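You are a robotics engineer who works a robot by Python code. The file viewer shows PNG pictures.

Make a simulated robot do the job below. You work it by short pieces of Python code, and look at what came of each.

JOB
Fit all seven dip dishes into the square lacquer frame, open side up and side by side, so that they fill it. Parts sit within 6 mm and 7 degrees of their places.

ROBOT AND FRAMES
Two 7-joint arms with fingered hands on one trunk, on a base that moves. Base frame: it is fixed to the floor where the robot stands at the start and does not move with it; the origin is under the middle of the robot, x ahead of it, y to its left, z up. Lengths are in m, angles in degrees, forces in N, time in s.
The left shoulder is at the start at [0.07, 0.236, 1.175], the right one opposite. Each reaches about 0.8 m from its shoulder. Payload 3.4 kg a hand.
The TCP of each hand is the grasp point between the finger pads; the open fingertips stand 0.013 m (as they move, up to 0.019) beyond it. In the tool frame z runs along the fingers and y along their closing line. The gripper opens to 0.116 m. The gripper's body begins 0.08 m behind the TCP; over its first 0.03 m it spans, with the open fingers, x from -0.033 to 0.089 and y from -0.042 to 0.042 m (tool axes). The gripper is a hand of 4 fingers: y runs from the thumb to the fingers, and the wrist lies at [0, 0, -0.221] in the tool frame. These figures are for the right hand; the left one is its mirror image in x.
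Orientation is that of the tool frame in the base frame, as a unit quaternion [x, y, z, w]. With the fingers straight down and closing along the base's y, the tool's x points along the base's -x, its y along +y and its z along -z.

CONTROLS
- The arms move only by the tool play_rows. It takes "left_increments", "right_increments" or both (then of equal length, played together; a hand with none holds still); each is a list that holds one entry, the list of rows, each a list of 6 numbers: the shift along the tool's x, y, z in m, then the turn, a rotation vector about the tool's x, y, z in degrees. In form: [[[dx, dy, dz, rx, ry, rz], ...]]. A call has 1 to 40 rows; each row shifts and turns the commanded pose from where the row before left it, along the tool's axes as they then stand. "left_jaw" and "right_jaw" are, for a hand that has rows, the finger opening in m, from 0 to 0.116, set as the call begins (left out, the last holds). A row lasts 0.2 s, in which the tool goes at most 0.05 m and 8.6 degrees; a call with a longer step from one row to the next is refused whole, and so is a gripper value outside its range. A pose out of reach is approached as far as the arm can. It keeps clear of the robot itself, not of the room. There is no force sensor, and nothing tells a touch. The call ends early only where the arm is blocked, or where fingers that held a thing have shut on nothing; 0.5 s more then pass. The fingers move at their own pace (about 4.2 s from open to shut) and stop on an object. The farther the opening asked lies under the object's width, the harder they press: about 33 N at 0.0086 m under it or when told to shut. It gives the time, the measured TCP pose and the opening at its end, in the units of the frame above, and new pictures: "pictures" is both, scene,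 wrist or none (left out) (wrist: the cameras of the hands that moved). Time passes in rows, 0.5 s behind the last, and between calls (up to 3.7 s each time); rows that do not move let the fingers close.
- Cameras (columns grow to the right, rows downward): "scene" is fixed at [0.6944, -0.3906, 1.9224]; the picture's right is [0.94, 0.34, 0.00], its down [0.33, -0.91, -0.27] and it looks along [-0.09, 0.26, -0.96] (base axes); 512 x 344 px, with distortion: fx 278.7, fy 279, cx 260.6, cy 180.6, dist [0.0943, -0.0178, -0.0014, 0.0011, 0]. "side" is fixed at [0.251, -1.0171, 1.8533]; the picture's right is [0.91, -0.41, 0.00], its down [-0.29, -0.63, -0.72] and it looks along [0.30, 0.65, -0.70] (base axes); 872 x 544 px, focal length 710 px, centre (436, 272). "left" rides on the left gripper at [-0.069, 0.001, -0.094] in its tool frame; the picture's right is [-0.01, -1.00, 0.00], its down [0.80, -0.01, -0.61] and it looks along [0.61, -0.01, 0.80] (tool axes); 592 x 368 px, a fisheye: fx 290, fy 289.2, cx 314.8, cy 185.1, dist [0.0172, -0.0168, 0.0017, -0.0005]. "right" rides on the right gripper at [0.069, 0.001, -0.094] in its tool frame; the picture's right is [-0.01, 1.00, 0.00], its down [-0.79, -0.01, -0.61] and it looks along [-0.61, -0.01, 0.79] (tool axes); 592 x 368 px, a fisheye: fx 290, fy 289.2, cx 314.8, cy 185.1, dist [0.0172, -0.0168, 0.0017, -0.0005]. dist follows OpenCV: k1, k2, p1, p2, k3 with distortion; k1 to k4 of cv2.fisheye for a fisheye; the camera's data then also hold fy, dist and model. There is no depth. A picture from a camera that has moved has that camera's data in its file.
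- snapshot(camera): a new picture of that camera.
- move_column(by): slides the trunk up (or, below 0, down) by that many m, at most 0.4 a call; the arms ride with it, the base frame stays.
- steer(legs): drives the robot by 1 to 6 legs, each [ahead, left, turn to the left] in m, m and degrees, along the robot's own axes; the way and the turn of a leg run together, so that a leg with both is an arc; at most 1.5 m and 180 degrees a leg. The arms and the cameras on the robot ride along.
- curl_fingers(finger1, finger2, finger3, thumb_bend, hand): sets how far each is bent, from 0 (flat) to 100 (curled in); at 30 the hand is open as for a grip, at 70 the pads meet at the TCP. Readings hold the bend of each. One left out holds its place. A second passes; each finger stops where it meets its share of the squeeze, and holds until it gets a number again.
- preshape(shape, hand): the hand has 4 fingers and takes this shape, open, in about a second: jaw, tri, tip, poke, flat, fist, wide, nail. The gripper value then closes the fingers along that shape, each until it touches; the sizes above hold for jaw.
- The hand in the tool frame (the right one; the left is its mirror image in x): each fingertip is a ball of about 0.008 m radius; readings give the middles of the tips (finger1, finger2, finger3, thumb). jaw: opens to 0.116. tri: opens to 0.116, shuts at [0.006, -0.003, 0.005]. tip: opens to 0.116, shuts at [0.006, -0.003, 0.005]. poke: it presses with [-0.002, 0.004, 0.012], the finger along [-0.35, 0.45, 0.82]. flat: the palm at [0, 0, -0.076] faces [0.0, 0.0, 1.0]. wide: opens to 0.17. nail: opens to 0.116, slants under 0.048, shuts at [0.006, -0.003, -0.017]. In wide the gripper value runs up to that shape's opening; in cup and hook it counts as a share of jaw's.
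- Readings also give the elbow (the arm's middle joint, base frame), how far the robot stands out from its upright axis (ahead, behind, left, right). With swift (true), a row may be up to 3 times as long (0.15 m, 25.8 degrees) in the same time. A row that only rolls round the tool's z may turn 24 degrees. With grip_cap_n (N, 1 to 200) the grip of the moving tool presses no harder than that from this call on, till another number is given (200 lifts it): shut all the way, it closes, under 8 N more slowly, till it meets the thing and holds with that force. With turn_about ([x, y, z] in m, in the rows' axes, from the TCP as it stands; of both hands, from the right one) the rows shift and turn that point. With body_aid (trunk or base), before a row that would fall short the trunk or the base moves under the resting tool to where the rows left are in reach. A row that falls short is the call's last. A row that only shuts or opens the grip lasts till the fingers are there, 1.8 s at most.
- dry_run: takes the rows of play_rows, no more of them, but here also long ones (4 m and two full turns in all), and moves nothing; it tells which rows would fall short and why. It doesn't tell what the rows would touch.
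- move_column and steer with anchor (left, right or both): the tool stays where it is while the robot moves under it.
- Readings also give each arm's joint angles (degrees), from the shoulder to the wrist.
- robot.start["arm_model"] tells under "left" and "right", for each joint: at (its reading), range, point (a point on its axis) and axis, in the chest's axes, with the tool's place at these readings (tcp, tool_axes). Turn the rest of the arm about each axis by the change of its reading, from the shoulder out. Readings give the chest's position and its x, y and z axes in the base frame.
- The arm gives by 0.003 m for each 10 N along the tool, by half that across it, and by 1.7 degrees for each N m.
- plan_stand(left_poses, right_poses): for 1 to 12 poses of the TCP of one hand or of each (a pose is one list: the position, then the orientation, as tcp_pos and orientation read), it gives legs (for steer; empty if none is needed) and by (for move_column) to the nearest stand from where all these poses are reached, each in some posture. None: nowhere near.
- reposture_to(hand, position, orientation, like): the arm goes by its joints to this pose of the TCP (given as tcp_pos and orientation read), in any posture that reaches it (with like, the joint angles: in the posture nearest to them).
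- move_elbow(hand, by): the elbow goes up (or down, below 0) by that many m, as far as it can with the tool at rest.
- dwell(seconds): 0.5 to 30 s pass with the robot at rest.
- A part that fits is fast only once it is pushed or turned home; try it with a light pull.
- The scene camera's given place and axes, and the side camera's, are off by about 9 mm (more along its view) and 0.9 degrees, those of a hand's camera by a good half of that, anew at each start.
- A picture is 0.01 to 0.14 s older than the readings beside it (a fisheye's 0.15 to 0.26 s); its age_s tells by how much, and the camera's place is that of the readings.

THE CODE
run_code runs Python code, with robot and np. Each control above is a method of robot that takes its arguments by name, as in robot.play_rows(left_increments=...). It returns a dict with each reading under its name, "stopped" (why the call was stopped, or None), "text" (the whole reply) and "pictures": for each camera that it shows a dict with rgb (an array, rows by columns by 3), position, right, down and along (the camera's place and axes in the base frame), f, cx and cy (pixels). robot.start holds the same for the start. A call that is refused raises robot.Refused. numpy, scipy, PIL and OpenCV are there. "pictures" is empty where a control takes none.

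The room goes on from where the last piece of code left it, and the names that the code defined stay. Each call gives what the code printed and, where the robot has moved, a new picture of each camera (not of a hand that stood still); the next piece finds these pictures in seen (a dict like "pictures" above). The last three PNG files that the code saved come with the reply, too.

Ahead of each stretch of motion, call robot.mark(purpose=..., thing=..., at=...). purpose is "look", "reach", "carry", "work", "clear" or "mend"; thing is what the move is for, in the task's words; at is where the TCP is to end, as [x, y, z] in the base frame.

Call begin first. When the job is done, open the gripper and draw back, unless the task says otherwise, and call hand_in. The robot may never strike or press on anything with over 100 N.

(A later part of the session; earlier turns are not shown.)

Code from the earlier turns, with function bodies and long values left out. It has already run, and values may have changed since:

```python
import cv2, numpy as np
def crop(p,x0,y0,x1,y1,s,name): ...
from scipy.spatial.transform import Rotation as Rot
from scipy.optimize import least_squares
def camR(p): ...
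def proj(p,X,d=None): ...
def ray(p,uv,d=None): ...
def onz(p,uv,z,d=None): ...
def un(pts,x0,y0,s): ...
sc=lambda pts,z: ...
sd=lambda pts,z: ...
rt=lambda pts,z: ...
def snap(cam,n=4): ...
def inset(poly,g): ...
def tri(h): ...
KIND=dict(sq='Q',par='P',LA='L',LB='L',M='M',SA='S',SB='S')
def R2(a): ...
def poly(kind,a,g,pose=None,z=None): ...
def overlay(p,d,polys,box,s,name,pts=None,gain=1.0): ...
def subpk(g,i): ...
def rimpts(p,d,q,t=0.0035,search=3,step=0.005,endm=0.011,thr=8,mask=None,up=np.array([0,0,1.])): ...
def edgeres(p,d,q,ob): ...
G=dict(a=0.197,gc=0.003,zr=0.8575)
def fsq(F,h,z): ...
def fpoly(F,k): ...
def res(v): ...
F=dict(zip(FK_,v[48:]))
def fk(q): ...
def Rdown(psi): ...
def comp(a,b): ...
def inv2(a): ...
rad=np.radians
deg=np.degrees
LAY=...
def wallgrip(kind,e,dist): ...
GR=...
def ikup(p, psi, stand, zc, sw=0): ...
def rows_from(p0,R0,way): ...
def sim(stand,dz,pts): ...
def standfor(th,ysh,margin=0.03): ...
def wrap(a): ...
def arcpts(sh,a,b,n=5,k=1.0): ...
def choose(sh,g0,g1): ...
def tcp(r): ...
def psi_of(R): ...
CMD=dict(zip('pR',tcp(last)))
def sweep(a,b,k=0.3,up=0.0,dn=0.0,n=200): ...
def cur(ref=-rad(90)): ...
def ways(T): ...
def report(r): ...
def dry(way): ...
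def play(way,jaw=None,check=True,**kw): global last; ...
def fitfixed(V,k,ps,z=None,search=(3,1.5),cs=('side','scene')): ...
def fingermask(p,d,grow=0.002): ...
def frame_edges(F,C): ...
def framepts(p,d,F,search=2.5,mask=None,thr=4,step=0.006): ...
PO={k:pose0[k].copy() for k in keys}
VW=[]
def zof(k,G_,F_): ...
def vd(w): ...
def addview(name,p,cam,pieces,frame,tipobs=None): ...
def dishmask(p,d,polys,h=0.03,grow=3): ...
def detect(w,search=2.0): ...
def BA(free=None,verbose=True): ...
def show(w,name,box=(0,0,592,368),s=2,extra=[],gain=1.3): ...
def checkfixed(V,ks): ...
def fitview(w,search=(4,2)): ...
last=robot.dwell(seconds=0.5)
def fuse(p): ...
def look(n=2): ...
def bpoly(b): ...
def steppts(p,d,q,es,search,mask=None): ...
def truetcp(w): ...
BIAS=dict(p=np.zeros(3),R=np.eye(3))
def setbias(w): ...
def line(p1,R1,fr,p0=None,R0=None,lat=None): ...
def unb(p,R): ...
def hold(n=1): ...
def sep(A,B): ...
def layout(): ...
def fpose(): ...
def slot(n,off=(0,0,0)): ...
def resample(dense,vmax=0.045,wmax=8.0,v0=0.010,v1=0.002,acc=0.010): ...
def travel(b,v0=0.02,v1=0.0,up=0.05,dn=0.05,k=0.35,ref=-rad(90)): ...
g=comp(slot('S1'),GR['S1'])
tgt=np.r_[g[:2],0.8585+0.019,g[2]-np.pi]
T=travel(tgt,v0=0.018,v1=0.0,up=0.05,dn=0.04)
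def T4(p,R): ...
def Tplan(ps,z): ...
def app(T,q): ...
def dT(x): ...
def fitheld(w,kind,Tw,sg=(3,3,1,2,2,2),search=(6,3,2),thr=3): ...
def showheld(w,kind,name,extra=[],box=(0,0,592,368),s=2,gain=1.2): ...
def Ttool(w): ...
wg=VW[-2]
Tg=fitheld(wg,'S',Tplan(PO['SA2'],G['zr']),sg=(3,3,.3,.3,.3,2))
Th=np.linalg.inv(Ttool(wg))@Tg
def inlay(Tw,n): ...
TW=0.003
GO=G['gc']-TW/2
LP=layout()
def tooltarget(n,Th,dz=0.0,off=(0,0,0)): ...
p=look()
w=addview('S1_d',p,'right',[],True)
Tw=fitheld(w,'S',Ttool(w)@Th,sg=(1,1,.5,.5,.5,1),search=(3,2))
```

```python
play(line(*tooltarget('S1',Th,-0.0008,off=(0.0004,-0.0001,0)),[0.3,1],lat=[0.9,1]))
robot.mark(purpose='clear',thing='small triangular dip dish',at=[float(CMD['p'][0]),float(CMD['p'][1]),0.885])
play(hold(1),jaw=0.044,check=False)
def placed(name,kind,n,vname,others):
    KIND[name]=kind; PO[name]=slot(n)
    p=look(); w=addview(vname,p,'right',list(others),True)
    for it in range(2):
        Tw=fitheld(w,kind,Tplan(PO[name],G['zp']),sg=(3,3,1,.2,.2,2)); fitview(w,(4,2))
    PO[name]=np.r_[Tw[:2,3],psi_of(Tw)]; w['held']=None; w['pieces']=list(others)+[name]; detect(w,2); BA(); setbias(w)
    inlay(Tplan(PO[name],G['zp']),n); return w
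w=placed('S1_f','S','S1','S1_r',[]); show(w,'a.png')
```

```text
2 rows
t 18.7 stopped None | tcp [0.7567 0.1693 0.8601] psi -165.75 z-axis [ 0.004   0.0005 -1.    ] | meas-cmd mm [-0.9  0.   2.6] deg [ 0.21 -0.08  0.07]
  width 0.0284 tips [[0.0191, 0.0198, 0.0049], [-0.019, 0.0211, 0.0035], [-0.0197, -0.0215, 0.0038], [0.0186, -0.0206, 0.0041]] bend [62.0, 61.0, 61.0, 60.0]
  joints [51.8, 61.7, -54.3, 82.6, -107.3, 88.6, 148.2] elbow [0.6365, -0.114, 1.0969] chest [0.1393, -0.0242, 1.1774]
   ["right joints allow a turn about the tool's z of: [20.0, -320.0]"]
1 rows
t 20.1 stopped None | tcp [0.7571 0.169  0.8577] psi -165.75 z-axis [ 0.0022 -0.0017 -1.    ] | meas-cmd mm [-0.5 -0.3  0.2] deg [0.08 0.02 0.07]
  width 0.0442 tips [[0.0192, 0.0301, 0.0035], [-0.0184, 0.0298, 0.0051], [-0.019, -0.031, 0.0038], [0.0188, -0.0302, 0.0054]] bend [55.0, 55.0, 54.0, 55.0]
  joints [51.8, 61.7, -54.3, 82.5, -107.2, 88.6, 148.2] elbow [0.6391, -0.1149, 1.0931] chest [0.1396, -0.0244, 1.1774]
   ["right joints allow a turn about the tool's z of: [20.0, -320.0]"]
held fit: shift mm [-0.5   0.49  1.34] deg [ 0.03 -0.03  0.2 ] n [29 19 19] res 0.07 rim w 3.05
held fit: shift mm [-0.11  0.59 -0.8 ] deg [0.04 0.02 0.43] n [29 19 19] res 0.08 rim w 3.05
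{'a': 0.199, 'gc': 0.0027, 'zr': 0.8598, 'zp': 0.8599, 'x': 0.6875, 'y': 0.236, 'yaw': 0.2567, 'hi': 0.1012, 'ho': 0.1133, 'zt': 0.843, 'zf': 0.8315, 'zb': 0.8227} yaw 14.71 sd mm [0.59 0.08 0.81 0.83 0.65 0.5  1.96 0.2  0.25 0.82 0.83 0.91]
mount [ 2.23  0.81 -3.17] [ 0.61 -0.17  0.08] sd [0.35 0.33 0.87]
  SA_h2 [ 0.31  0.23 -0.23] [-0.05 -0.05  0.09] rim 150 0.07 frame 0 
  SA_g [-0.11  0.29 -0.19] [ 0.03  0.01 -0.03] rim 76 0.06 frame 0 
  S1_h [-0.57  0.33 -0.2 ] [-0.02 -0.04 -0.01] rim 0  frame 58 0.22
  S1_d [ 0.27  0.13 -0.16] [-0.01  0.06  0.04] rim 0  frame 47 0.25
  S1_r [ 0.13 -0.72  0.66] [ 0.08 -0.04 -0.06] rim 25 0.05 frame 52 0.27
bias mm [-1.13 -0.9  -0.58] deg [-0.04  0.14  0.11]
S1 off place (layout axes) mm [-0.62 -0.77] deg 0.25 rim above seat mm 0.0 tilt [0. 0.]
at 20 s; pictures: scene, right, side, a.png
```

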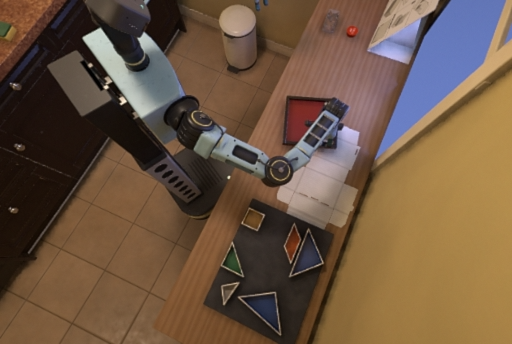

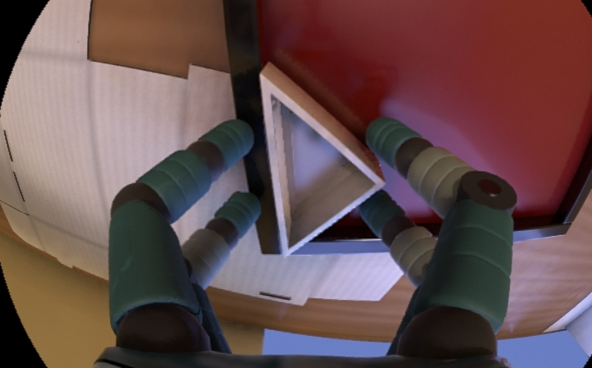

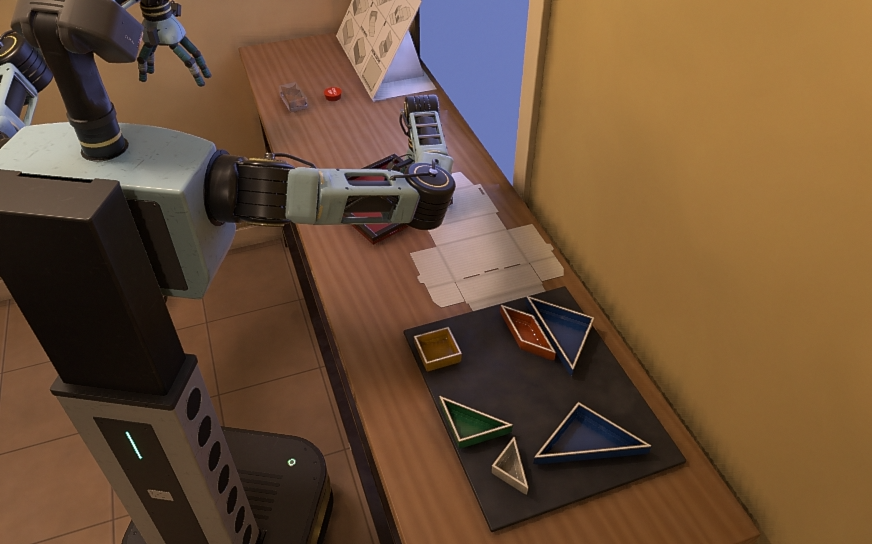

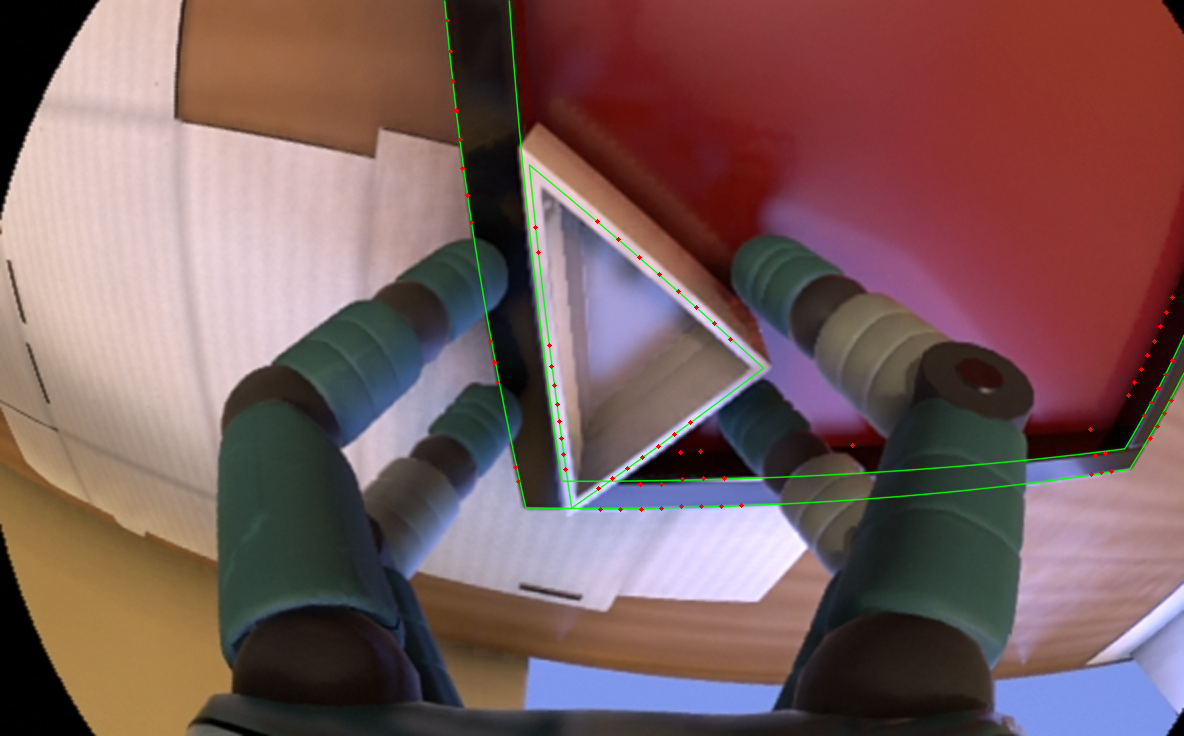

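```python
for x in VW[7:]: x['loose']=1.6
_add=addview
def addview(*a,**k): w=_add(*a,**k); w['loose']=1.6; return w
def fixedcheck(ks):
    V={c:snap(c,1) for c in ('side','scene')}; checkfixed(V,ks); return V
onboard=['sq','par','LA','LB','M','SB']; fixedcheck(onboard)
g=comp(PO['SB'],GR['S2']); tgt=np.r_[g[:2],0.886,g[2]-np.pi]; tgt[:3]-=[-0.0002,-0.0018,0.0006]
T=travel(tgt,v0=0.018,up=0.035,dn=0.03,k=0.55); print(np.c_[T[:,:3],deg(T[:,3])].round(3)[[0,1,2,-5,-4,-3,-1]])
robot.mark(purpose='reach',thing='second small triangular dip dish',at=[float(g[0]),float(g[1]),0.858])
play(ways(T),jaw=0.044)
p=look(); w=addview('SB_h',p,'right',list(onboard),False); fitview(w); detect(w,2)
V=fixedcheck(onboard+['S1_f']); detect(addview('scene3',V['scene'],'scene',['S1_f'],True),2); BA(); setbias(w); inlay(Tplan(PO['S1_f'],G['zp']),'S1')
def tipclear(g,op,ks):
    tips=np.array([[x,y] for x in(-.019,.019) for y in(-op/2-.0075,op/2+.0075)])@R2(g[2]).T+g[:2]
    for k in ks:
        q=poly(KIND[k],G['a'],G['gc'],PO[k]); d=[abs(cv2.pointPolygonTest((q*1000).astype(np.float32),tuple(t*1000),True))-9 for t in tips]
        if min(d)<20: print('  tip clearance',k,np.round(d,1))
tipclear(comp(PO['SB'],GR['S2']),0.044,onboard)
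show(w,'a.png')
```

```text
sq [ 0. -0.] -0.1 0.07 72
   par [-0.   0.1] 0.05 0.05 92
   LA [-0.1 -0. ] -0.09 0.06 154
   LB [ 0.  -0.1] -0.0 0.05 154
   M [0.  0.1] -0.04 0.04 100
   SB [-0.1  0. ] -0.01 0.08 58
[[   0.758    0.169    0.867 -165.821]
 [   0.76     0.162    0.882 -165.117]
 [   0.766    0.134    0.888 -162.679]
 [   0.627   -0.494    0.895 -108.208]
 [   0.616   -0.508    0.891 -106.595]
 [   0.61    -0.515    0.888 -105.832]
 [   0.609   -0.516    0.885 -105.69 ]]
23 rows
t 25.2 stopped None | tcp [ 0.6065 -0.5197  0.8862] psi -105.85 z-axis [ 0.002  0.004 -1.   ] | meas-cmd mm [-2.4 -3.3  0.8] deg [ 0.23 -0.11 -0.16]
  width 0.0441 tips [[0.0192, 0.0301, 0.0035], [-0.0184, 0.0298, 0.0051], [-0.0192, -0.03, 0.0034], [0.0188, -0.0302, 0.0054]] bend [55.0, 55.0, 55.0, 55.0]
  joints [56.4, 145.4, -124.7, 77.6, -39.6, 51.8, -22.9] elbow [0.42, -0.3452, 1.2793] chest [0.1402, -0.0286, 1.1751]
   ["right joints allow a turn about the tool's z of: [240.0, -150.0]"]
   sq [-0.1 -0.1] -0.27 0.07 63
   par [-0.   0.1] 0.12 0.08 79
   LA [-0.1  0. ] -0.08 0.05 154
   LB [ 0.  -0.1] 0.02 0.05 143
   M [0.1 0. ] -0.06 0.05 81
   SB [0. 0.] 0.05 0.09 34
   S1_f [ 0.5 -1.3] 0.18 0.08 58
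{'a': 0.199, 'gc': 0.0027, 'zr': 0.8596, 'zp': 0.8593, 'x': 0.6873, 'y': 0.2361, 'yaw': 0.2562, 'hi': 0.1011, 'ho': 0.1134, 'zt': 0.8429, 'zf': 0.8314, 'zb': 0.8226} yaw 14.68 sd mm [0.51 0.07 0.82 0.85 0.7  0.58 1.96 0.19 0.24 0.85 0.86 0.93]
mount [ 2.22  0.76 -3.16] [ 0.59 -0.15  0.1 ] sd [0.34 0.33 0.87]
  SA_g [ 0.08  0.1  -0.31] [ 0.05  0.01 -0.04] rim 76 0.06 frame 0 
  S1_h [-0.6   0.25 -0.15] [ 0.01 -0.05 -0.01] rim 0  frame 58 0.19
  S1_d [ 0.27 -0.02 -0.09] [0.02 0.06 0.06] rim 0  frame 47 0.2
  S1_r [ 0.03 -0.82  1.06] [ 0.11 -0.01 -0.06] rim 25 0.06 frame 52 0.19
  SB_h [-0.46  0.97 -0.16] [-0.05 -0.03 -0.02] rim 105 0.07 frame 0 
bias mm [-0.7  -2.17  1.33] deg [ 0.26 -0.19 -0.15]
S1 off place (layout axes) mm [-0.53 -0.33] deg 0.30 rim above seat mm 0.0 tilt [0. 0.]
  tip clearance LB [18.5 66.4  9.1 63.5]
  tip clearance SB [6.5 4.6 6.5 4.6]
at 25 s; pictures: scene, right, side, a.png
```

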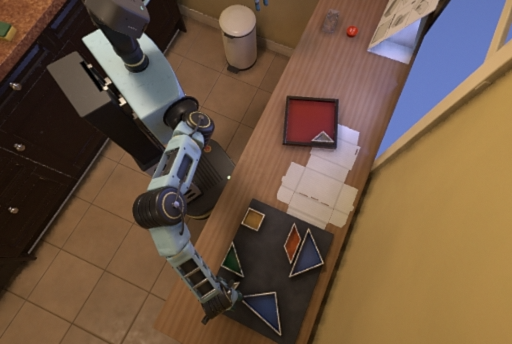

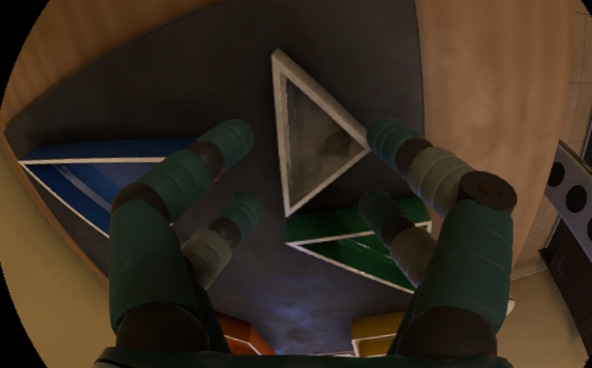

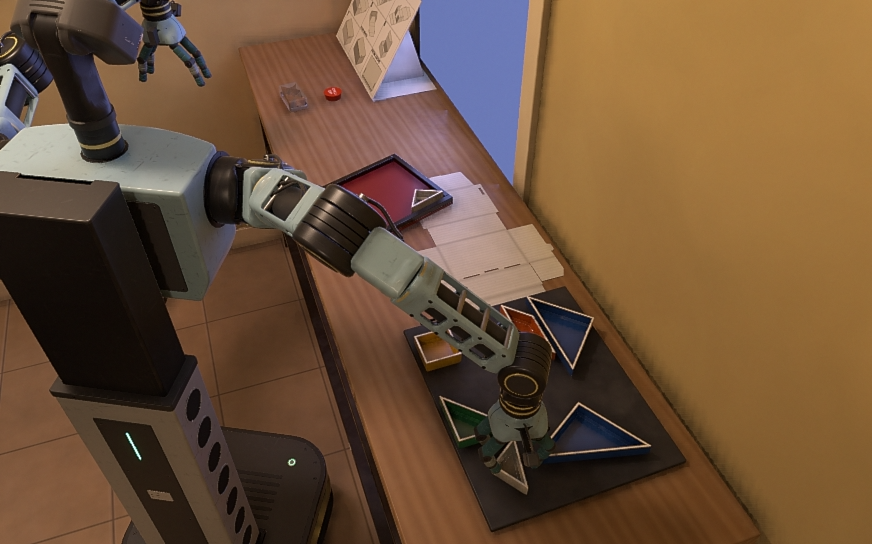

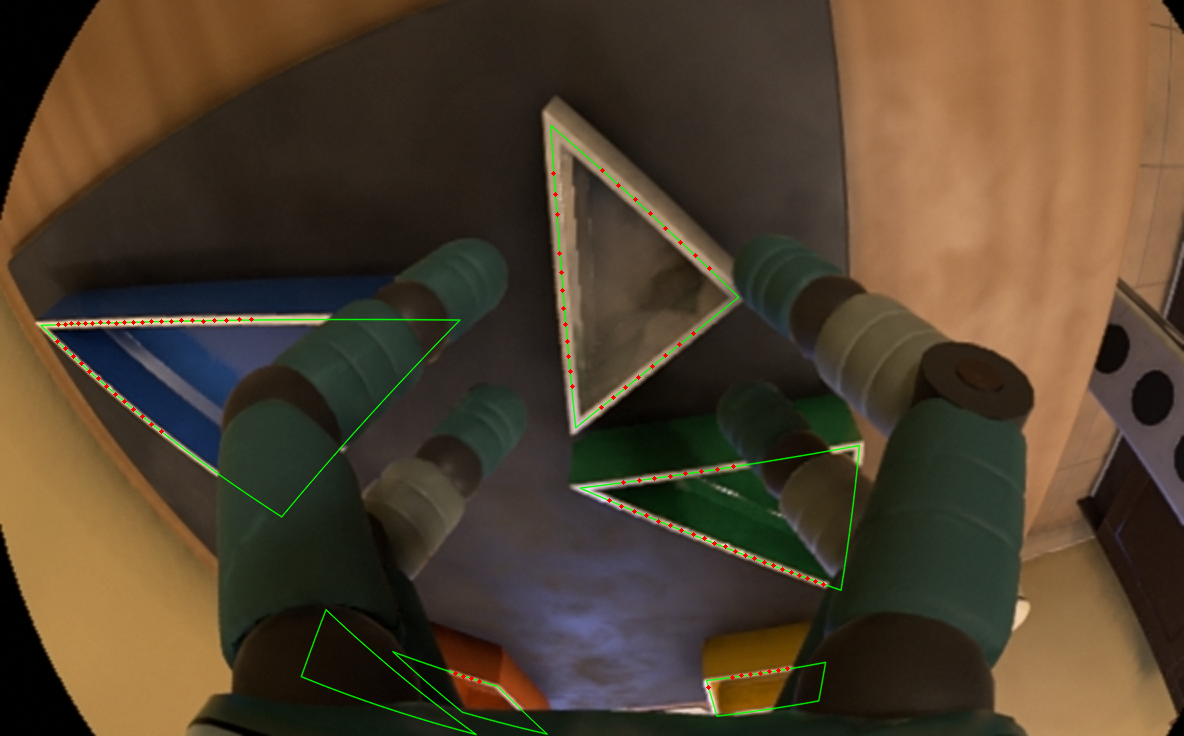

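```python
g=comp(PO['SB'],GR['S2'])
play(line(*unb([g[0],g[1],G['zr']-0.003],Rdown(g[2]-np.pi)),[0.3,0.65,0.9,1],lat=[0.7,1,1,1]))
play(hold(1),jaw=0.0,grip_cap_n=14,check=False)
onboard.remove('SB')
wg=addview('SB_g',look(),'right',list(onboard),False); wg['held']=poly('S',G['a'],GO,PO['SB'],G['zr']); fitview(wg); setbias(wg)
Tg=fitheld(wg,'S',Tplan(PO['SB'],G['zr']),sg=(3,3,.5,.3,.3,2)); Th=np.linalg.inv(Ttool(wg))@Tg; print(Th)
assert 0.025<last['right_width']<0.033 and np.linalg.norm(Tg[:2,3]-PO['SB'][:2])<0.003
FB=np.array([-0.0013,-0.0014,0.0002])
Tt=Tplan(slot('S2'),G['zp']+0.018)@np.linalg.inv(Th); tgt=np.r_[Tt[:3,3]-FB,psi_of(Tt)]
T=travel(tgt,v0=0.033,up=0.03,dn=0.045,k=0.6); print(np.c_[T[:,:3],deg(T[:,3])].round(3))
robot.mark(purpose='carry',thing='second small triangular dip dish',at=[float(Tt[0,3]),float(Tt[1,3]),0.857])
play(ways(T))
inframe=['S1_f']
def hover(name,kind,n,sg=(1,1,.5,.5,.5,1),search=(3,2)):
    w=addview(name,look(),'right',list(inframe),True)
    Tw=fitheld(w,kind,Ttool(w)@Th,sg=sg,search=search); Tn=np.linalg.inv(Ttool(w))@Tw
    fitview(w,(6,3)); w['held']=app(Ttool(w)@Tn,poly(kind,G['a'],GO,z=0)); detect(w,2); BA(verbose=False)
    w['Tw']=Ttool(w)@Tn; w['held']=app(w['Tw'],poly(kind,G['a'],GO,z=0)); w['Th']=Tn
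    print('view dv',np.round(w['dv'][:3]*1000,2),np.round(deg(w['dv'][3:]),2)); setbias(w); inlay(w['Tw'],n); return w
w=hover('S2_h','S','S2'); showheld(w,'S','a.png')
```

```text
4 rows
t 26.4 stopped None | tcp [ 0.6088 -0.5176  0.8555] psi -105.78 z-axis [-0.0036 -0.0052 -1.    ] | meas-cmd mm [-0.2 -1.3  0.2] deg [-0.04  0.02 -0.11]
  width 0.0441 tips [[0.0192, 0.0301, 0.0035], [-0.0184, 0.0298, 0.0051], [-0.0192, -0.03, 0.0034], [0.0188, -0.0302, 0.0054]] bend [55.0, 55.0, 55.0, 55.0]
  joints [57.4, 140.9, -129.8, 76.3, -36.5, 47.2, -24.1] elbow [0.4372, -0.3471, 1.2659] chest [0.14, -0.0288, 1.1755]
   ["right joints allow a turn about the tool's z of: [240.0, -150.0]"]
1 rows
t 28.0 stopped None | tcp [ 0.609  -0.5177  0.8554] psi -105.78 z-axis [-0.0052 -0.0064 -1.    ] | meas-cmd mm [ 0.  -1.4  0.1] deg [-0.11  0.11 -0.11]
  width 0.0272 tips [[0.0186, 0.0227, 0.0038], [-0.0194, 0.0208, 0.0046], [-0.0191, -0.0205, 0.0042], [0.0186, -0.02, 0.0034]] bend [60.0, 61.0, 62.0, 61.0]
  joints [57.4, 140.9, -129.8, 76.3, -36.5, 47.2, -24.0] elbow [0.4372, -0.3471, 1.2659] chest [0.1401, -0.0288, 1.1755]
   ["right joints allow a turn about the tool's z of: [240.0, -150.0]"]
bias mm [ 0.33 -1.74  0.92] deg [-0.24  0.09 -0.15]
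held fit: shift mm [-0.    0.51  0.31] deg [-0.12 -0.21 -0.41] n [29 17 19] res 0.09 rim w 3.05
[[-0.9999 -0.0072  0.0135  0.0007]
 [-0.0071  1.      0.0044  0.0053]
 [-0.0135  0.0043 -0.9999 -0.0037]
 [ 0.      0.      0.      1.    ]]
[[   0.609   -0.516    0.865 -105.666]
 [   0.609   -0.516    0.885 -105.666]
 [   0.619   -0.503    0.895 -101.135]
 [   0.635   -0.482    0.899  -94.125]
 [   0.651   -0.458    0.902  -86.239]
 [   0.666   -0.432    0.904  -78.353]
 [   0.68    -0.406    0.905  -70.467]
 [   0.693   -0.379    0.907  -62.581]
 [   0.705   -0.35     0.907  -54.695]
 [   0.715   -0.322    0.908  -46.808]
 [   0.725   -0.292    0.909  -38.922]
 [   0.732   -0.262    0.909  -31.036]
 [   0.739   -0.232    0.909  -23.15 ]
 [   0.744   -0.202    0.909  -15.264]
 [   0.747   -0.171    0.909   -7.378]
 [   0.749   -0.14     0.909    0.508]
 [   0.75    -0.11     0.909    8.394]
 [   0.749   -0.079    0.908   16.281]
 [   0.747   -0.049    0.907   24.167]
 [   0.744   -0.019    0.907   32.053]
 [   0.739    0.011    0.906   39.939]
 [   0.733    0.04     0.904   47.825]
 [   0.726    0.069    0.903   55.711]
 [   0.717    0.096    0.901   63.597]
 [   0.707    0.123    0.899   71.483]
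 [   0.697    0.15     0.897   79.37 ]
 [   0.685    0.175    0.893   87.256]
 [   0.674    0.196    0.889   94.266]
 [   0.665    0.212    0.885   99.523]
 [   0.659    0.222    0.881  103.028]
 [   0.656    0.227    0.876  104.779]
 [   0.655    0.228    0.874  105.084]
 [   0.655    0.228    0.873  105.089]]
33 rows
t 34.9 stopped None | tcp [0.6532 0.228  0.8739] psi 105.21 z-axis [ 0.0044 -0.0008 -1.    ] | meas-cmd mm [-2.3 -0.2  0.5] deg [-0.05 -0.25  0.12]
  width 0.0267 tips [[0.0186, 0.0227, 0.0038], [-0.0189, 0.0198, 0.0043], [-0.0191, -0.0205, 0.0042], [0.0186, -0.02, 0.0034]] bend [61.0, 62.0, 62.0, 61.0]
  joints [47.0, 50.2, -46.5, 95.2, -115.7, 99.2, -105.7] elbow [0.6215, -0.0806, 1.0592] chest [0.1405, -0.0244, 1.1758]
   ["right joints allow a turn about the tool's z of: [290.0, -70.0]"]
held fit: shift mm [-0.03 -0.35  0.18] deg [-0.06  0.01 -0.  ] n [23 19 19] res 0.08 rim w 3.00
view dv [-0.61  0.18  0.64] [-0.07 -0.14 -0.05]
bias mm [-2.31 -0.92 -0.26] deg [-0.12 -0.07  0.1 ]
S2 off place (layout axes) mm [-0.29 -2.45] deg 0.20 rim above seat mm 18.5 tilt [0.03 0.94]
at 35 s; pictures: scene, right, side, a.png
```

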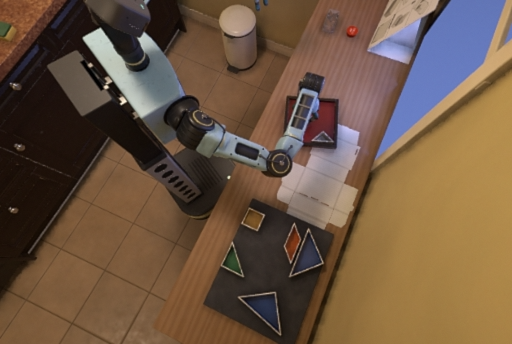

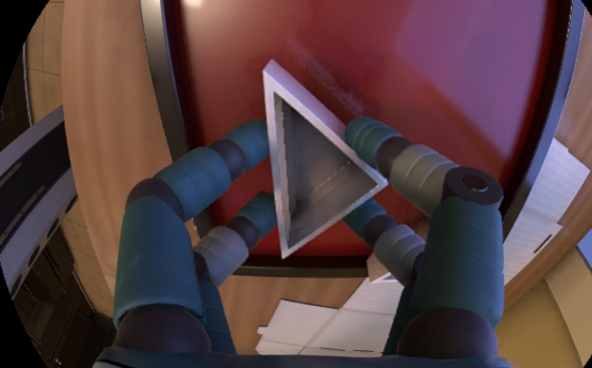

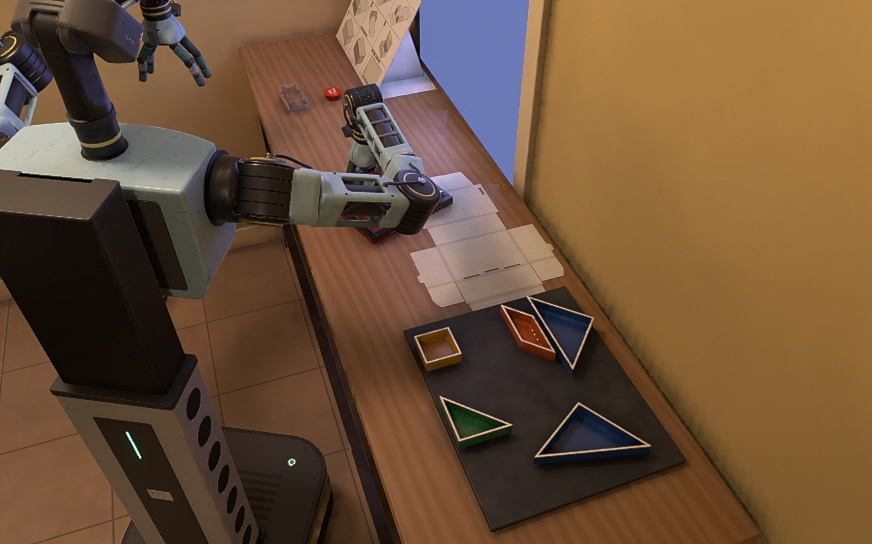

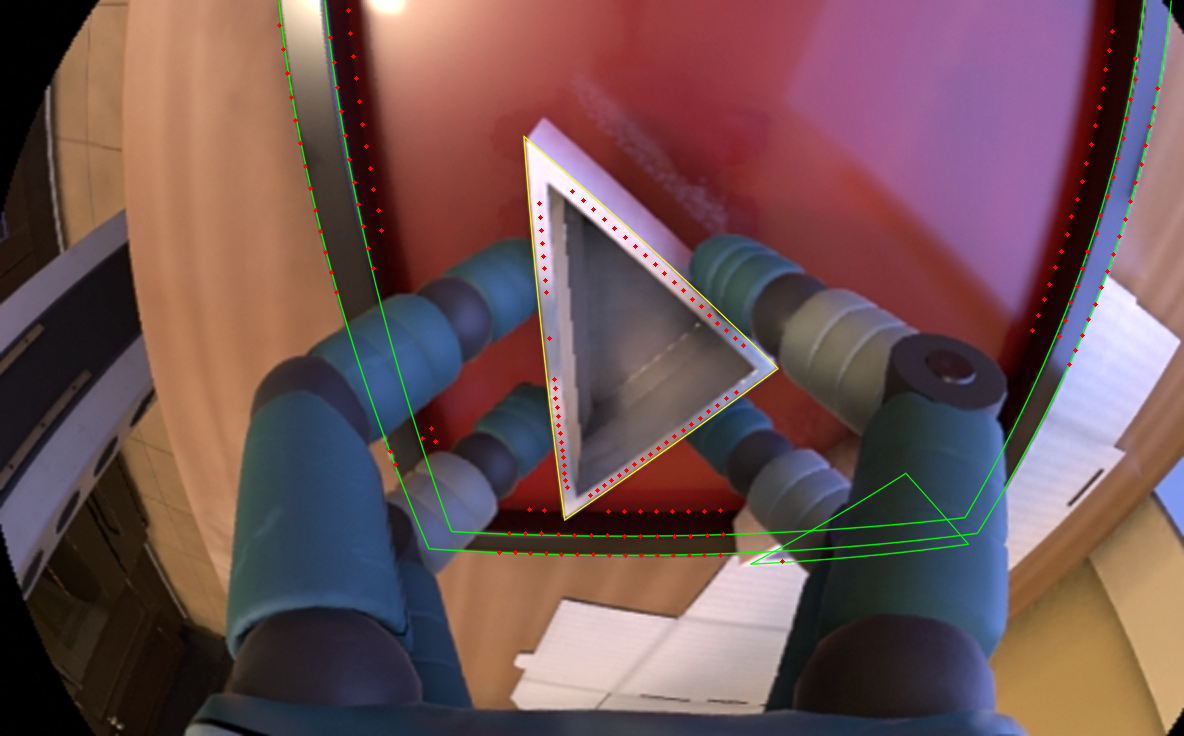

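```python
Th=w['Th']
play(line(*tooltarget('S2',Th,0.003),[0.25,0.65,0.92,0.995,1],lat=[0.8,1,1,1,1]))
w=hover('S2_d','S','S2'); Th=w['Th']
assert np.linalg.norm(w['Tw'][:2,3]-slot('S2')[:2])<0.002
play(line(*tooltarget('S2',Th,-0.0007),[0.35,0.75,1],lat=[1,1,1]))
robot.mark(purpose='clear',thing='second small triangular dip dish',at=[float(CMD['p'][0]),float(CMD['p'][1]),0.885])
play(hold(1),jaw=0.042,check=False)
w=placed('S2_f','S','S2','S2_r',inframe); inframe.append('S2_f'); show(w,'a.png')
```

```text
5 rows
t 36.0 stopped None | tcp [0.6565 0.2277 0.8581] psi 105.12 z-axis [ 0.0018  0.0188 -0.9998] | meas-cmd mm [-1.4 -0.9  0.3] deg [ 0.14 -0.07  0.22]
  width 0.0267 tips [[0.0186, 0.0227, 0.0038], [-0.0189, 0.0198, 0.0043], [-0.0191, -0.0205, 0.0042], [0.0186, -0.02, 0.0034]] bend [61.0, 62.0, 62.0, 61.0]
  joints [45.3, 50.6, -46.8, 94.5, -116.4, 96.0, -106.5] elbow [0.6223, -0.0824, 1.0559] chest [0.1405, -0.0244, 1.1758]
   ["right joints allow a turn about the tool's z of: [290.0, -70.0]"]
held fit: shift mm [ 0.7   0.01 -0.78] deg [-0.15  0.12 -0.14] n [24 19 19] res 0.10 rim w 2.97
view dv [ 0.09 -0.13  0.41] [-0.01 -0.   -0.05]
bias mm [-1.73 -0.82  0.51] deg [0.1  0.   0.27]
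S2 off place (layout axes) mm [0.83 0.63] deg 0.06 rim above seat mm 3.0 tilt [ 0.25 -0.3 ]
3 rows
t 36.9 stopped None | tcp [0.6555 0.2271 0.8553] psi 104.54 z-axis [ 0.0058  0.0107 -0.9999] | meas-cmd mm [-1.6 -2.1  1.3] deg [-0.02 -0.04 -0.29]
  width 0.0268 tips [[0.0186, 0.0227, 0.0038], [-0.0189, 0.0198, 0.0043], [-0.0191, -0.0205, 0.0042], [0.0186, -0.02, 0.0034]] bend [61.0, 62.0, 62.0, 61.0]
  joints [45.2, 50.2, -47.2, 94.3, -116.9, 96.1, -105.8] elbow [0.6196, -0.0787, 1.0557] chest [0.1403, -0.0247, 1.1759]
   ["right joints allow a turn about the tool's z of: [290.0, -70.0]"]
1 rows
t 37.8 stopped None | tcp [0.6538 0.2275 0.8547] psi 104.63 z-axis [ 0.0045  0.0091 -0.9999] | meas-cmd mm [-3.3 -1.7  0.7] deg [-0.11  0.03 -0.2 ]
  width 0.0432 tips [[0.019, 0.0304, 0.0032], [-0.0192, 0.029, 0.0038], [-0.0194, -0.0296, 0.0039], [0.0197, -0.0289, 0.0039]] bend [55.0, 56.0, 56.0, 55.0]
  joints [45.2, 50.2, -47.2, 94.2, -116.9, 96.0, -105.8] elbow [0.6201, -0.0805, 1.0504] chest [0.1405, -0.0244, 1.1758]
   ["right joints allow a turn about the tool's z of: [290.0, -70.0]"]
held fit: shift mm [ 0.79 -1.52  0.36] deg [ 0.02  0.03 -0.58] n [28 19 19] res 0.07 rim w 3.09
held fit: shift mm [ 1.13 -0.98 -1.14] deg [ 0.02  0.05 -0.37] n [28 19 19] res 0.06 rim w 3.09
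{'a': 0.1991, 'gc': 0.0027, 'zr': 0.8589, 'zp': 0.8585, 'x': 0.688, 'y': 0.2368, 'yaw': 0.2539, 'hi': 0.1011, 'ho': 0.1135, 'zt': 0.8427, 'zf': 0.8311, 'zb': 0.8225} yaw 14.55 sd mm [0.49 0.06 0.68 0.66 0.37 0.38 1.62 0.16 0.18 0.66 0.66 0.81]
mount [ 2.35  0.66 -2.31] [ 0.52 -0.22  0.13] sd [0.3  0.32 0.66]
  SB_h [-0.25  0.93 -0.1 ] [-0.01 -0.01  0.01] rim 105 0.08 frame 0 
  SB_g [-0.19  0.31 -0.32] [-0.01 -0.06 -0.  ] rim 61 0.07 frame 0 
  S2_h [-0.81  0.37  0.28] [-0.06 -0.17 -0.06] rim 1 0.17 frame 130 0.29
  S2_d [-0.06  0.02  0.19] [-0.01 -0.03 -0.08] rim 3 0.28 frame 130 0.27
  S2_r [ 0.48 -0.86  0.67] [-0.03 -0.06 -0.13] rim 29 0.14 frame 124 0.31
bias mm [-2.67 -1.24 -0.55] deg [-0.16  0.22 -0.11]
S2 off place (layout axes) mm [ 0.01 -0.82] deg -0.52 rim above seat mm 0.0 tilt [ 0. -0.]
at 38 s; pictures: scene, right, side, a.png
```

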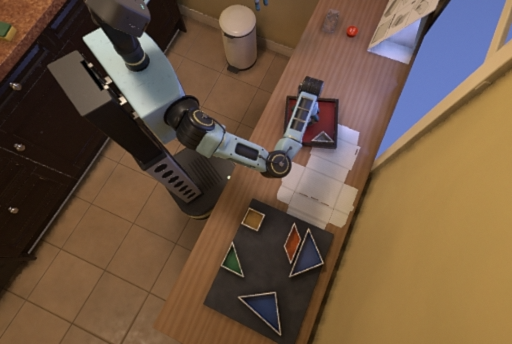

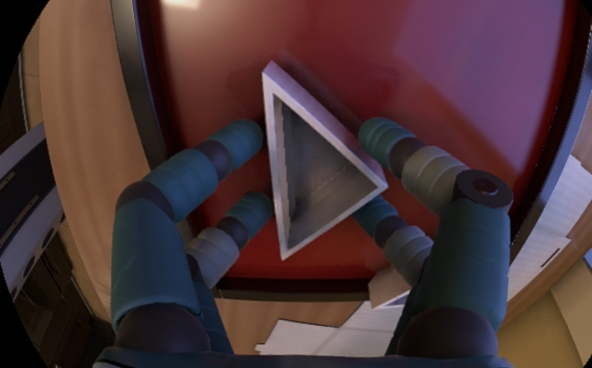

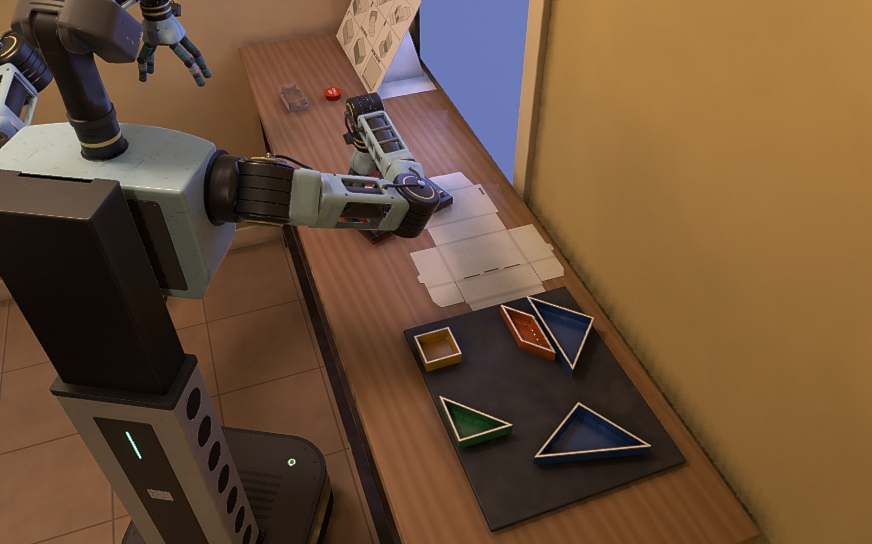

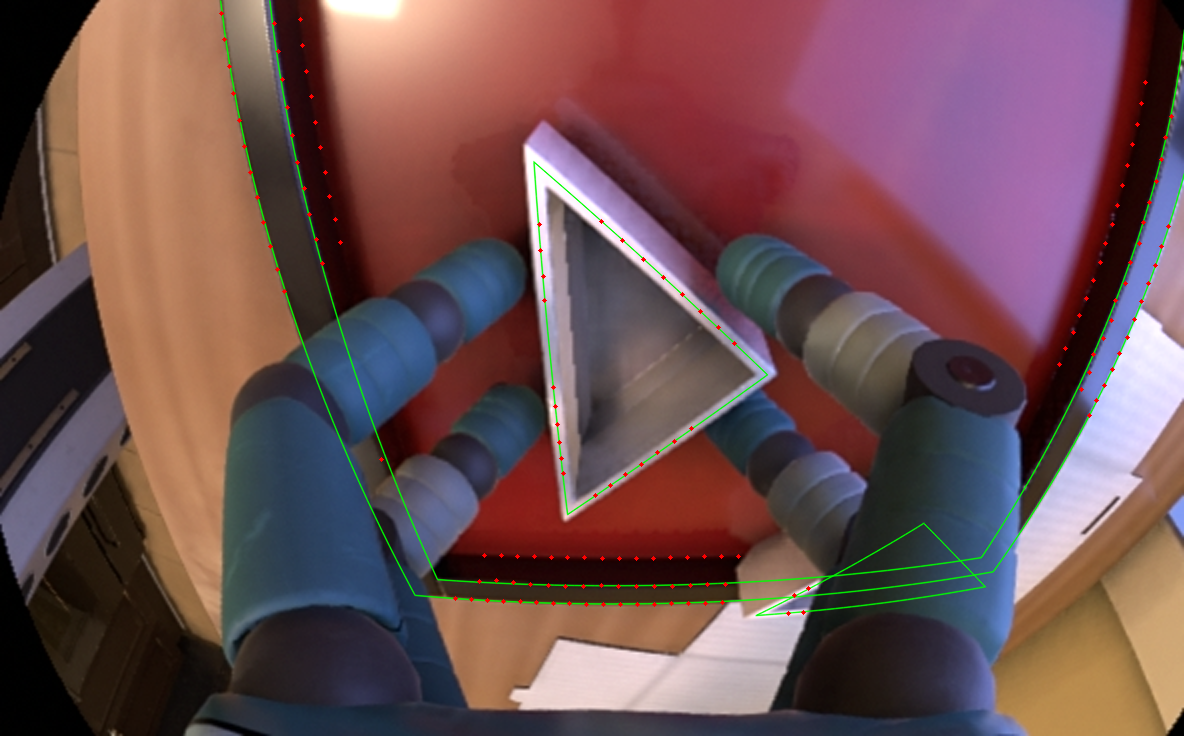

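```python
GR['P']=np.array([-0.004,-G['a']/8+G['gc'],0])
g=comp(PO['par'],GR['P']); tipclear(g,0.016,onboard)
BB=np.array([-0.0002,-0.0018,0.0006])
tgt=np.r_[g[:2],0.884,g[2]+np.pi]; tgt[:3]-=BB
T=travel(tgt,v0=0.022,up=0.03,dn=0.03,k=0.5,ref=rad(90)); print(np.c_[T[:,:3],deg(T[:,3])].round(3)[[0,1,2,3,-5,-4,-3,-1]])
print(dry(ways(T)))
def blend(T,n=4):
    """row targets, easing any present tilt of the tool away over the first rows"""
    rv=Rot.from_matrix(CMD['R']@Rdown(psi_of(CMD['R'])).T).as_rotvec()
    return [(t[:3],Rot.from_rotvec(rv*np.clip(1-(i-1)/n,0,1)).as_matrix()@Rdown(t[3])) for i,t in enumerate(T)]
way=blend(T); assert 'every row' in dry(way)
play(way[:2])
robot.mark(purpose='reach',thing='parallelogram dip dish',at=[float(g[0]),float(g[1]),0.857])
play(way[2:],jaw=0.016)
w=addview('P_h0',look(),'right',list(onboard),False); fitview(w); detect(w,2)
V=fixedcheck(onboard+inframe); detect(addview('scene4',V['scene'],'scene',list(inframe),True),2); BA(); setbias(w)
for k in inframe: inlay(Tplan(PO[k],G['zp']),k.split('_')[0])
show(w,'a.png')
```

```text
tip clearance par [6.5 6.5 6.5 6.5]
[[  0.657   0.229   0.864 104.837]
 [  0.659   0.225   0.881 104.644]
 [  0.673   0.2     0.888 103.523]
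 [  0.69    0.165   0.893 102.004]
 [  0.755  -0.243   0.894  85.772]
 [  0.753  -0.262   0.89   85.001]
 [  0.752  -0.271   0.886  84.645]
 [  0.751  -0.272   0.883  84.588]]
every row is in reach
2 rows
t 38.7 stopped None | tcp [0.657  0.2229 0.8827] psi 104.63 z-axis [ 0.0042  0.0119 -0.9999] | meas-cmd mm [-2.5 -2.1  1.7] deg [ 0.05  0.04 -0.01]
  width 0.0432 tips [[0.019, 0.0299, 0.0043], [-0.0192, 0.029, 0.0038], [-0.0194, -0.0296, 0.0039], [0.0197, -0.0289, 0.0039]] bend [55.0, 56.0, 56.0, 55.0]
  joints [47.1, 51.8, -45.9, 96.3, -114.6, 99.1, -105.3] elbow [0.6231, -0.0815, 1.0619] chest [0.1404, -0.0246, 1.1758]
   ["right joints allow a turn about the tool's z of: [290.0, -70.0]"]
16 rows
t 42.2 stopped None | tcp [ 0.7488 -0.275   0.8831] psi 84.57 z-axis [ 0.0003  0.0056 -1.    ] | meas-cmd mm [-2.6 -2.8 -0.3] deg [ 0.32 -0.02 -0.02]
  width 0.0156 tips [[0.0191, 0.016, 0.0034], [-0.0189, 0.0159, 0.0041], [-0.0191, -0.0164, 0.0046], [0.0186, -0.016, 0.0048]] bend [65.0, 65.0, 65.0, 65.0]
  joints [41.0, 130.4, -90.9, 98.9, -58.2, 49.0, -161.6] elbow [0.507, -0.3062, 1.2949] chest [0.1403, -0.0263, 1.1757]
   ["right joints allow a turn about the tool's z of: [360.0, -10.0]"]
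   sq [-0.   0.1] -0.02 0.05 44
   par [ 0. -0.] 0.01 0.07 51
   LA [-0.1 -0. ] -0.04 0.07 138
   LB [ 0.1 -0.1] -0.01 0.05 154
   M [0.  0.1] -0.08 0.05 100
   S1_f [ 0.1 -0.3] 0.29 0.09 31
   S2_f [ 0.7 -0.5] 0.33 0.07 30
{'a': 0.1989, 'gc': 0.0027, 'zr': 0.8596, 'zp': 0.859, 'x': 0.6878, 'y': 0.2368, 'yaw': 0.254, 'hi': 0.1012, 'ho': 0.1136, 'zt': 0.8431, 'zf': 0.8316, 'zb': 0.8229} yaw 14.55 sd mm [0.46 0.06 0.62 0.63 0.37 0.37 1.54 0.15 0.17 0.63 0.64 0.78]
mount [ 2.4   0.38 -3.21] [ 0.42 -0.2   0.12] sd [0.26 0.31 0.58]
  SB_g [-0.11  0.15 -0.38] [ 0.02 -0.07 -0.01] rim 61 0.08 frame 0 
  S2_h [-1.    0.4   0.37] [-0.06 -0.2  -0.07] rim 1 0.11 frame 130 0.31
  S2_d [-0.26  0.04  0.28] [ 0.   -0.06 -0.08] rim 3 0.2 frame 130 0.27
  S2_r [ 0.28 -0.61  0.93] [ 0.02 -0.08 -0.15] rim 29 0.11 frame 124 0.29
  P_h0 [ 0.41 -0.73 -1.02] [-0.34  0.17  0.  ] rim 121 0.06 frame 0 
bias mm [-2.35 -1.38  0.75] deg [-0.02 -0.02  0.05]
S1 off place (layout axes) mm [-0.23 -0.14] deg 0.37 rim above seat mm 0.0 tilt [0. 0.]
S2 off place (layout axes) mm [-0.18 -0.78] deg -0.50 rim above seat mm 0.0 tilt [ 0. -0.]
at 42 s; pictures: scene, right, side, a.png
```

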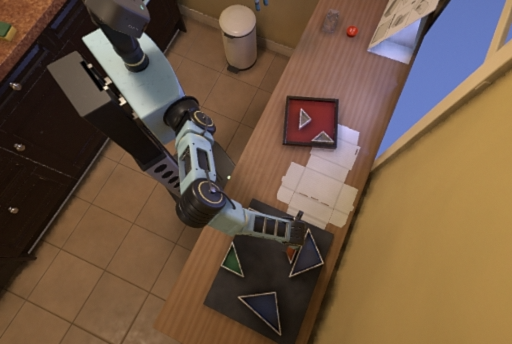

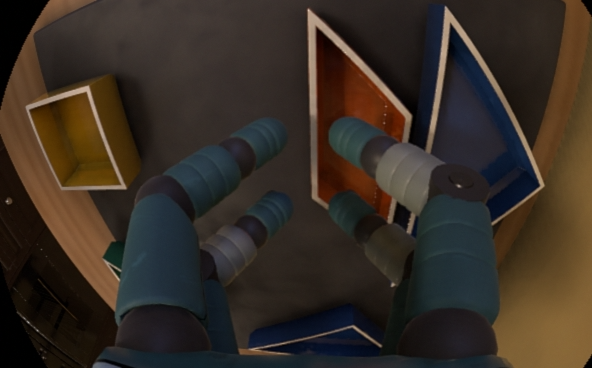

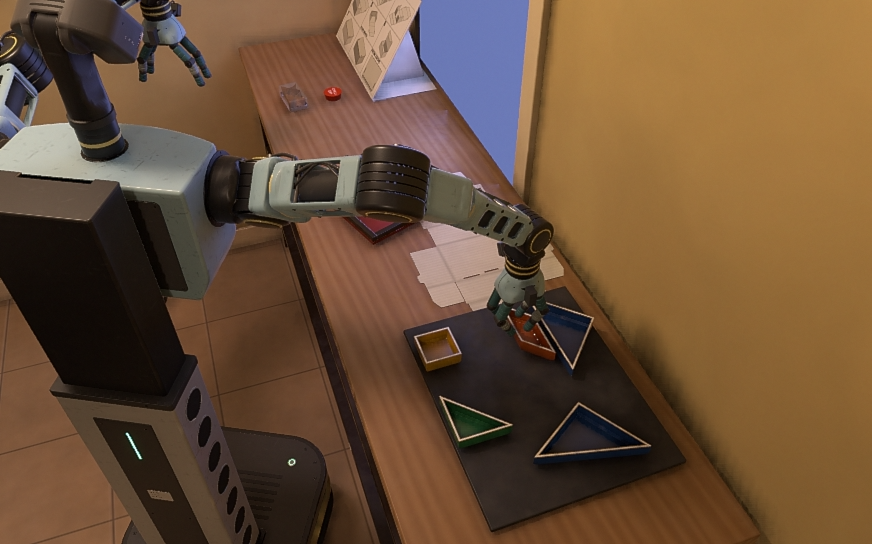

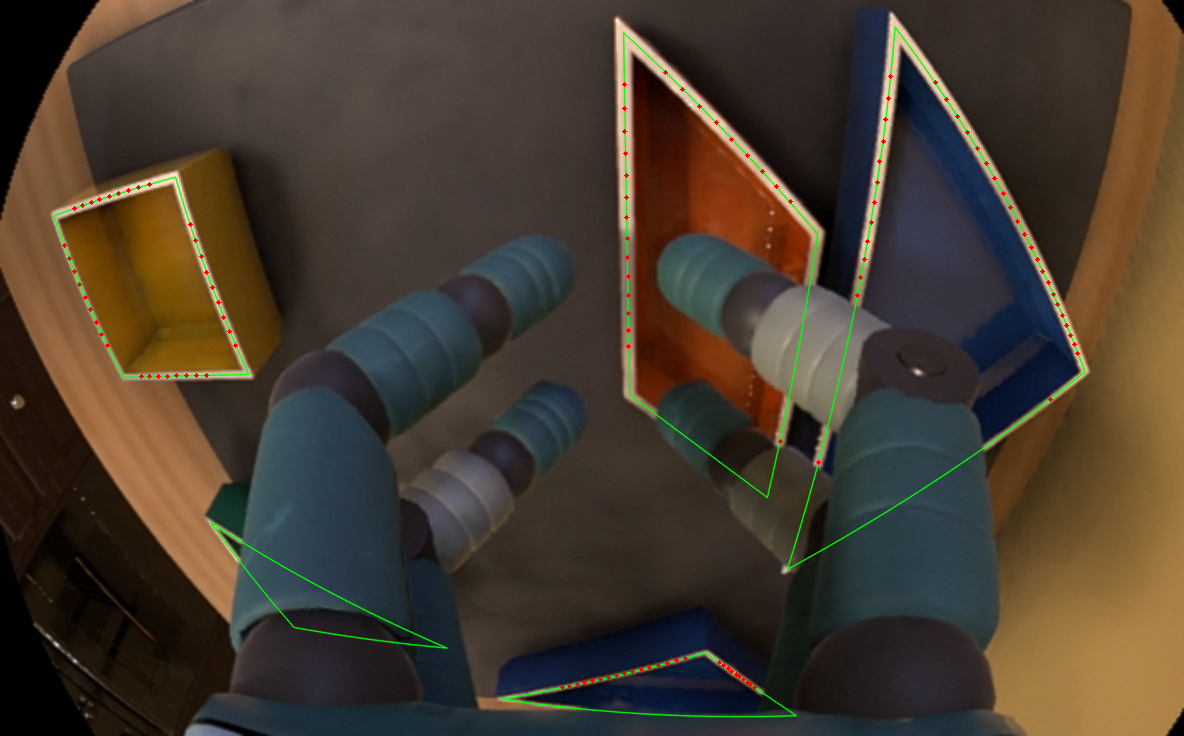

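```python
g=comp(PO['par'],GR['P'])
play(line(*unb([g[0],g[1],G['zr']-0.003],Rdown(g[2]+np.pi)),[0.3,0.65,0.9,1],lat=[0.8,1,1,1]))
play(hold(1),jaw=0.0,grip_cap_n=35,check=False)
onboard.remove('par')
def gripped(name,k):
    wg=addview(name,look(),'right',list(onboard),False); wg['held']=poly(KIND[k],G['a'],GO,PO[k],G['zr']); fitview(wg); setbias(wg)
    Tg=fitheld(wg,KIND[k],Tplan(PO[k],G['zr']),sg=(3,3,1,1,1,2)); wg['Th']=np.linalg.inv(Ttool(wg))@Tg; print(wg['Th']); return wg
wg=gripped('P_g','par'); Th=wg['Th']; showheld(wg,'P','a.png')
```

```text
4 rows
t 43.3 stopped None | tcp [ 0.7516 -0.2745  0.8554] psi 84.57 z-axis [ 0.0003  0.0056 -1.    ] | meas-cmd mm [-1.6 -1.  -0.5] deg [ 0.3  -0.04 -0.02]
  width 0.0156 tips [[0.0191, 0.016, 0.0034], [-0.0189, 0.0159, 0.0041], [-0.0191, -0.0164, 0.0046], [0.0186, -0.016, 0.0048]] bend [65.0, 65.0, 65.0, 65.0]
  joints [41.2, 126.3, -94.0, 96.5, -58.6, 45.7, -161.6] elbow [0.5215, -0.3022, 1.2789] chest [0.1403, -0.0263, 1.1757]
   ["right joints allow a turn about the tool's z of: [360.0, -10.0]"]
1 rows
t 44.7 stopped None | tcp [ 0.7517 -0.2745  0.8554] psi 84.57 z-axis [ 0.003   0.0027 -1.    ] | meas-cmd mm [-1.5 -1.  -0.5] deg [ 0.13 -0.19 -0.02]
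  width 0.0007 tips [[0.0194, 0.0079, 0.0035], [-0.0185, 0.0078, 0.0044], [-0.0189, -0.0061, 0.0046], [0.0193, -0.0051, 0.0031]] bend [70.0, 70.0, 71.0, 72.0]
  joints [41.2, 126.4, -93.9, 96.6, -58.7, 45.6, -161.5] elbow [0.5215, -0.3022, 1.2789] chest [0.1403, -0.0263, 1.1757]
   ["right joints allow a turn about the tool's z of: [360.0, -10.0]"]
bias mm [-1.37 -1.57 -0.72] deg [-0.13 -0.02 -0.17]
held fit: shift mm [ 0.05  1.83 -0.27] deg [-3.79  0.06 -0.83] n [23  5  1 19] res 0.07 rim w 3.11
[[-0.9999 -0.0106 -0.003  -0.0039]
 [-0.0108  0.9977  0.0663  0.0231]
 [ 0.0023  0.0664 -0.9978 -0.0042]
 [ 0.      0.      0.      1.    ]]
at 45 s; pictures: scene, right, side, a.png
```

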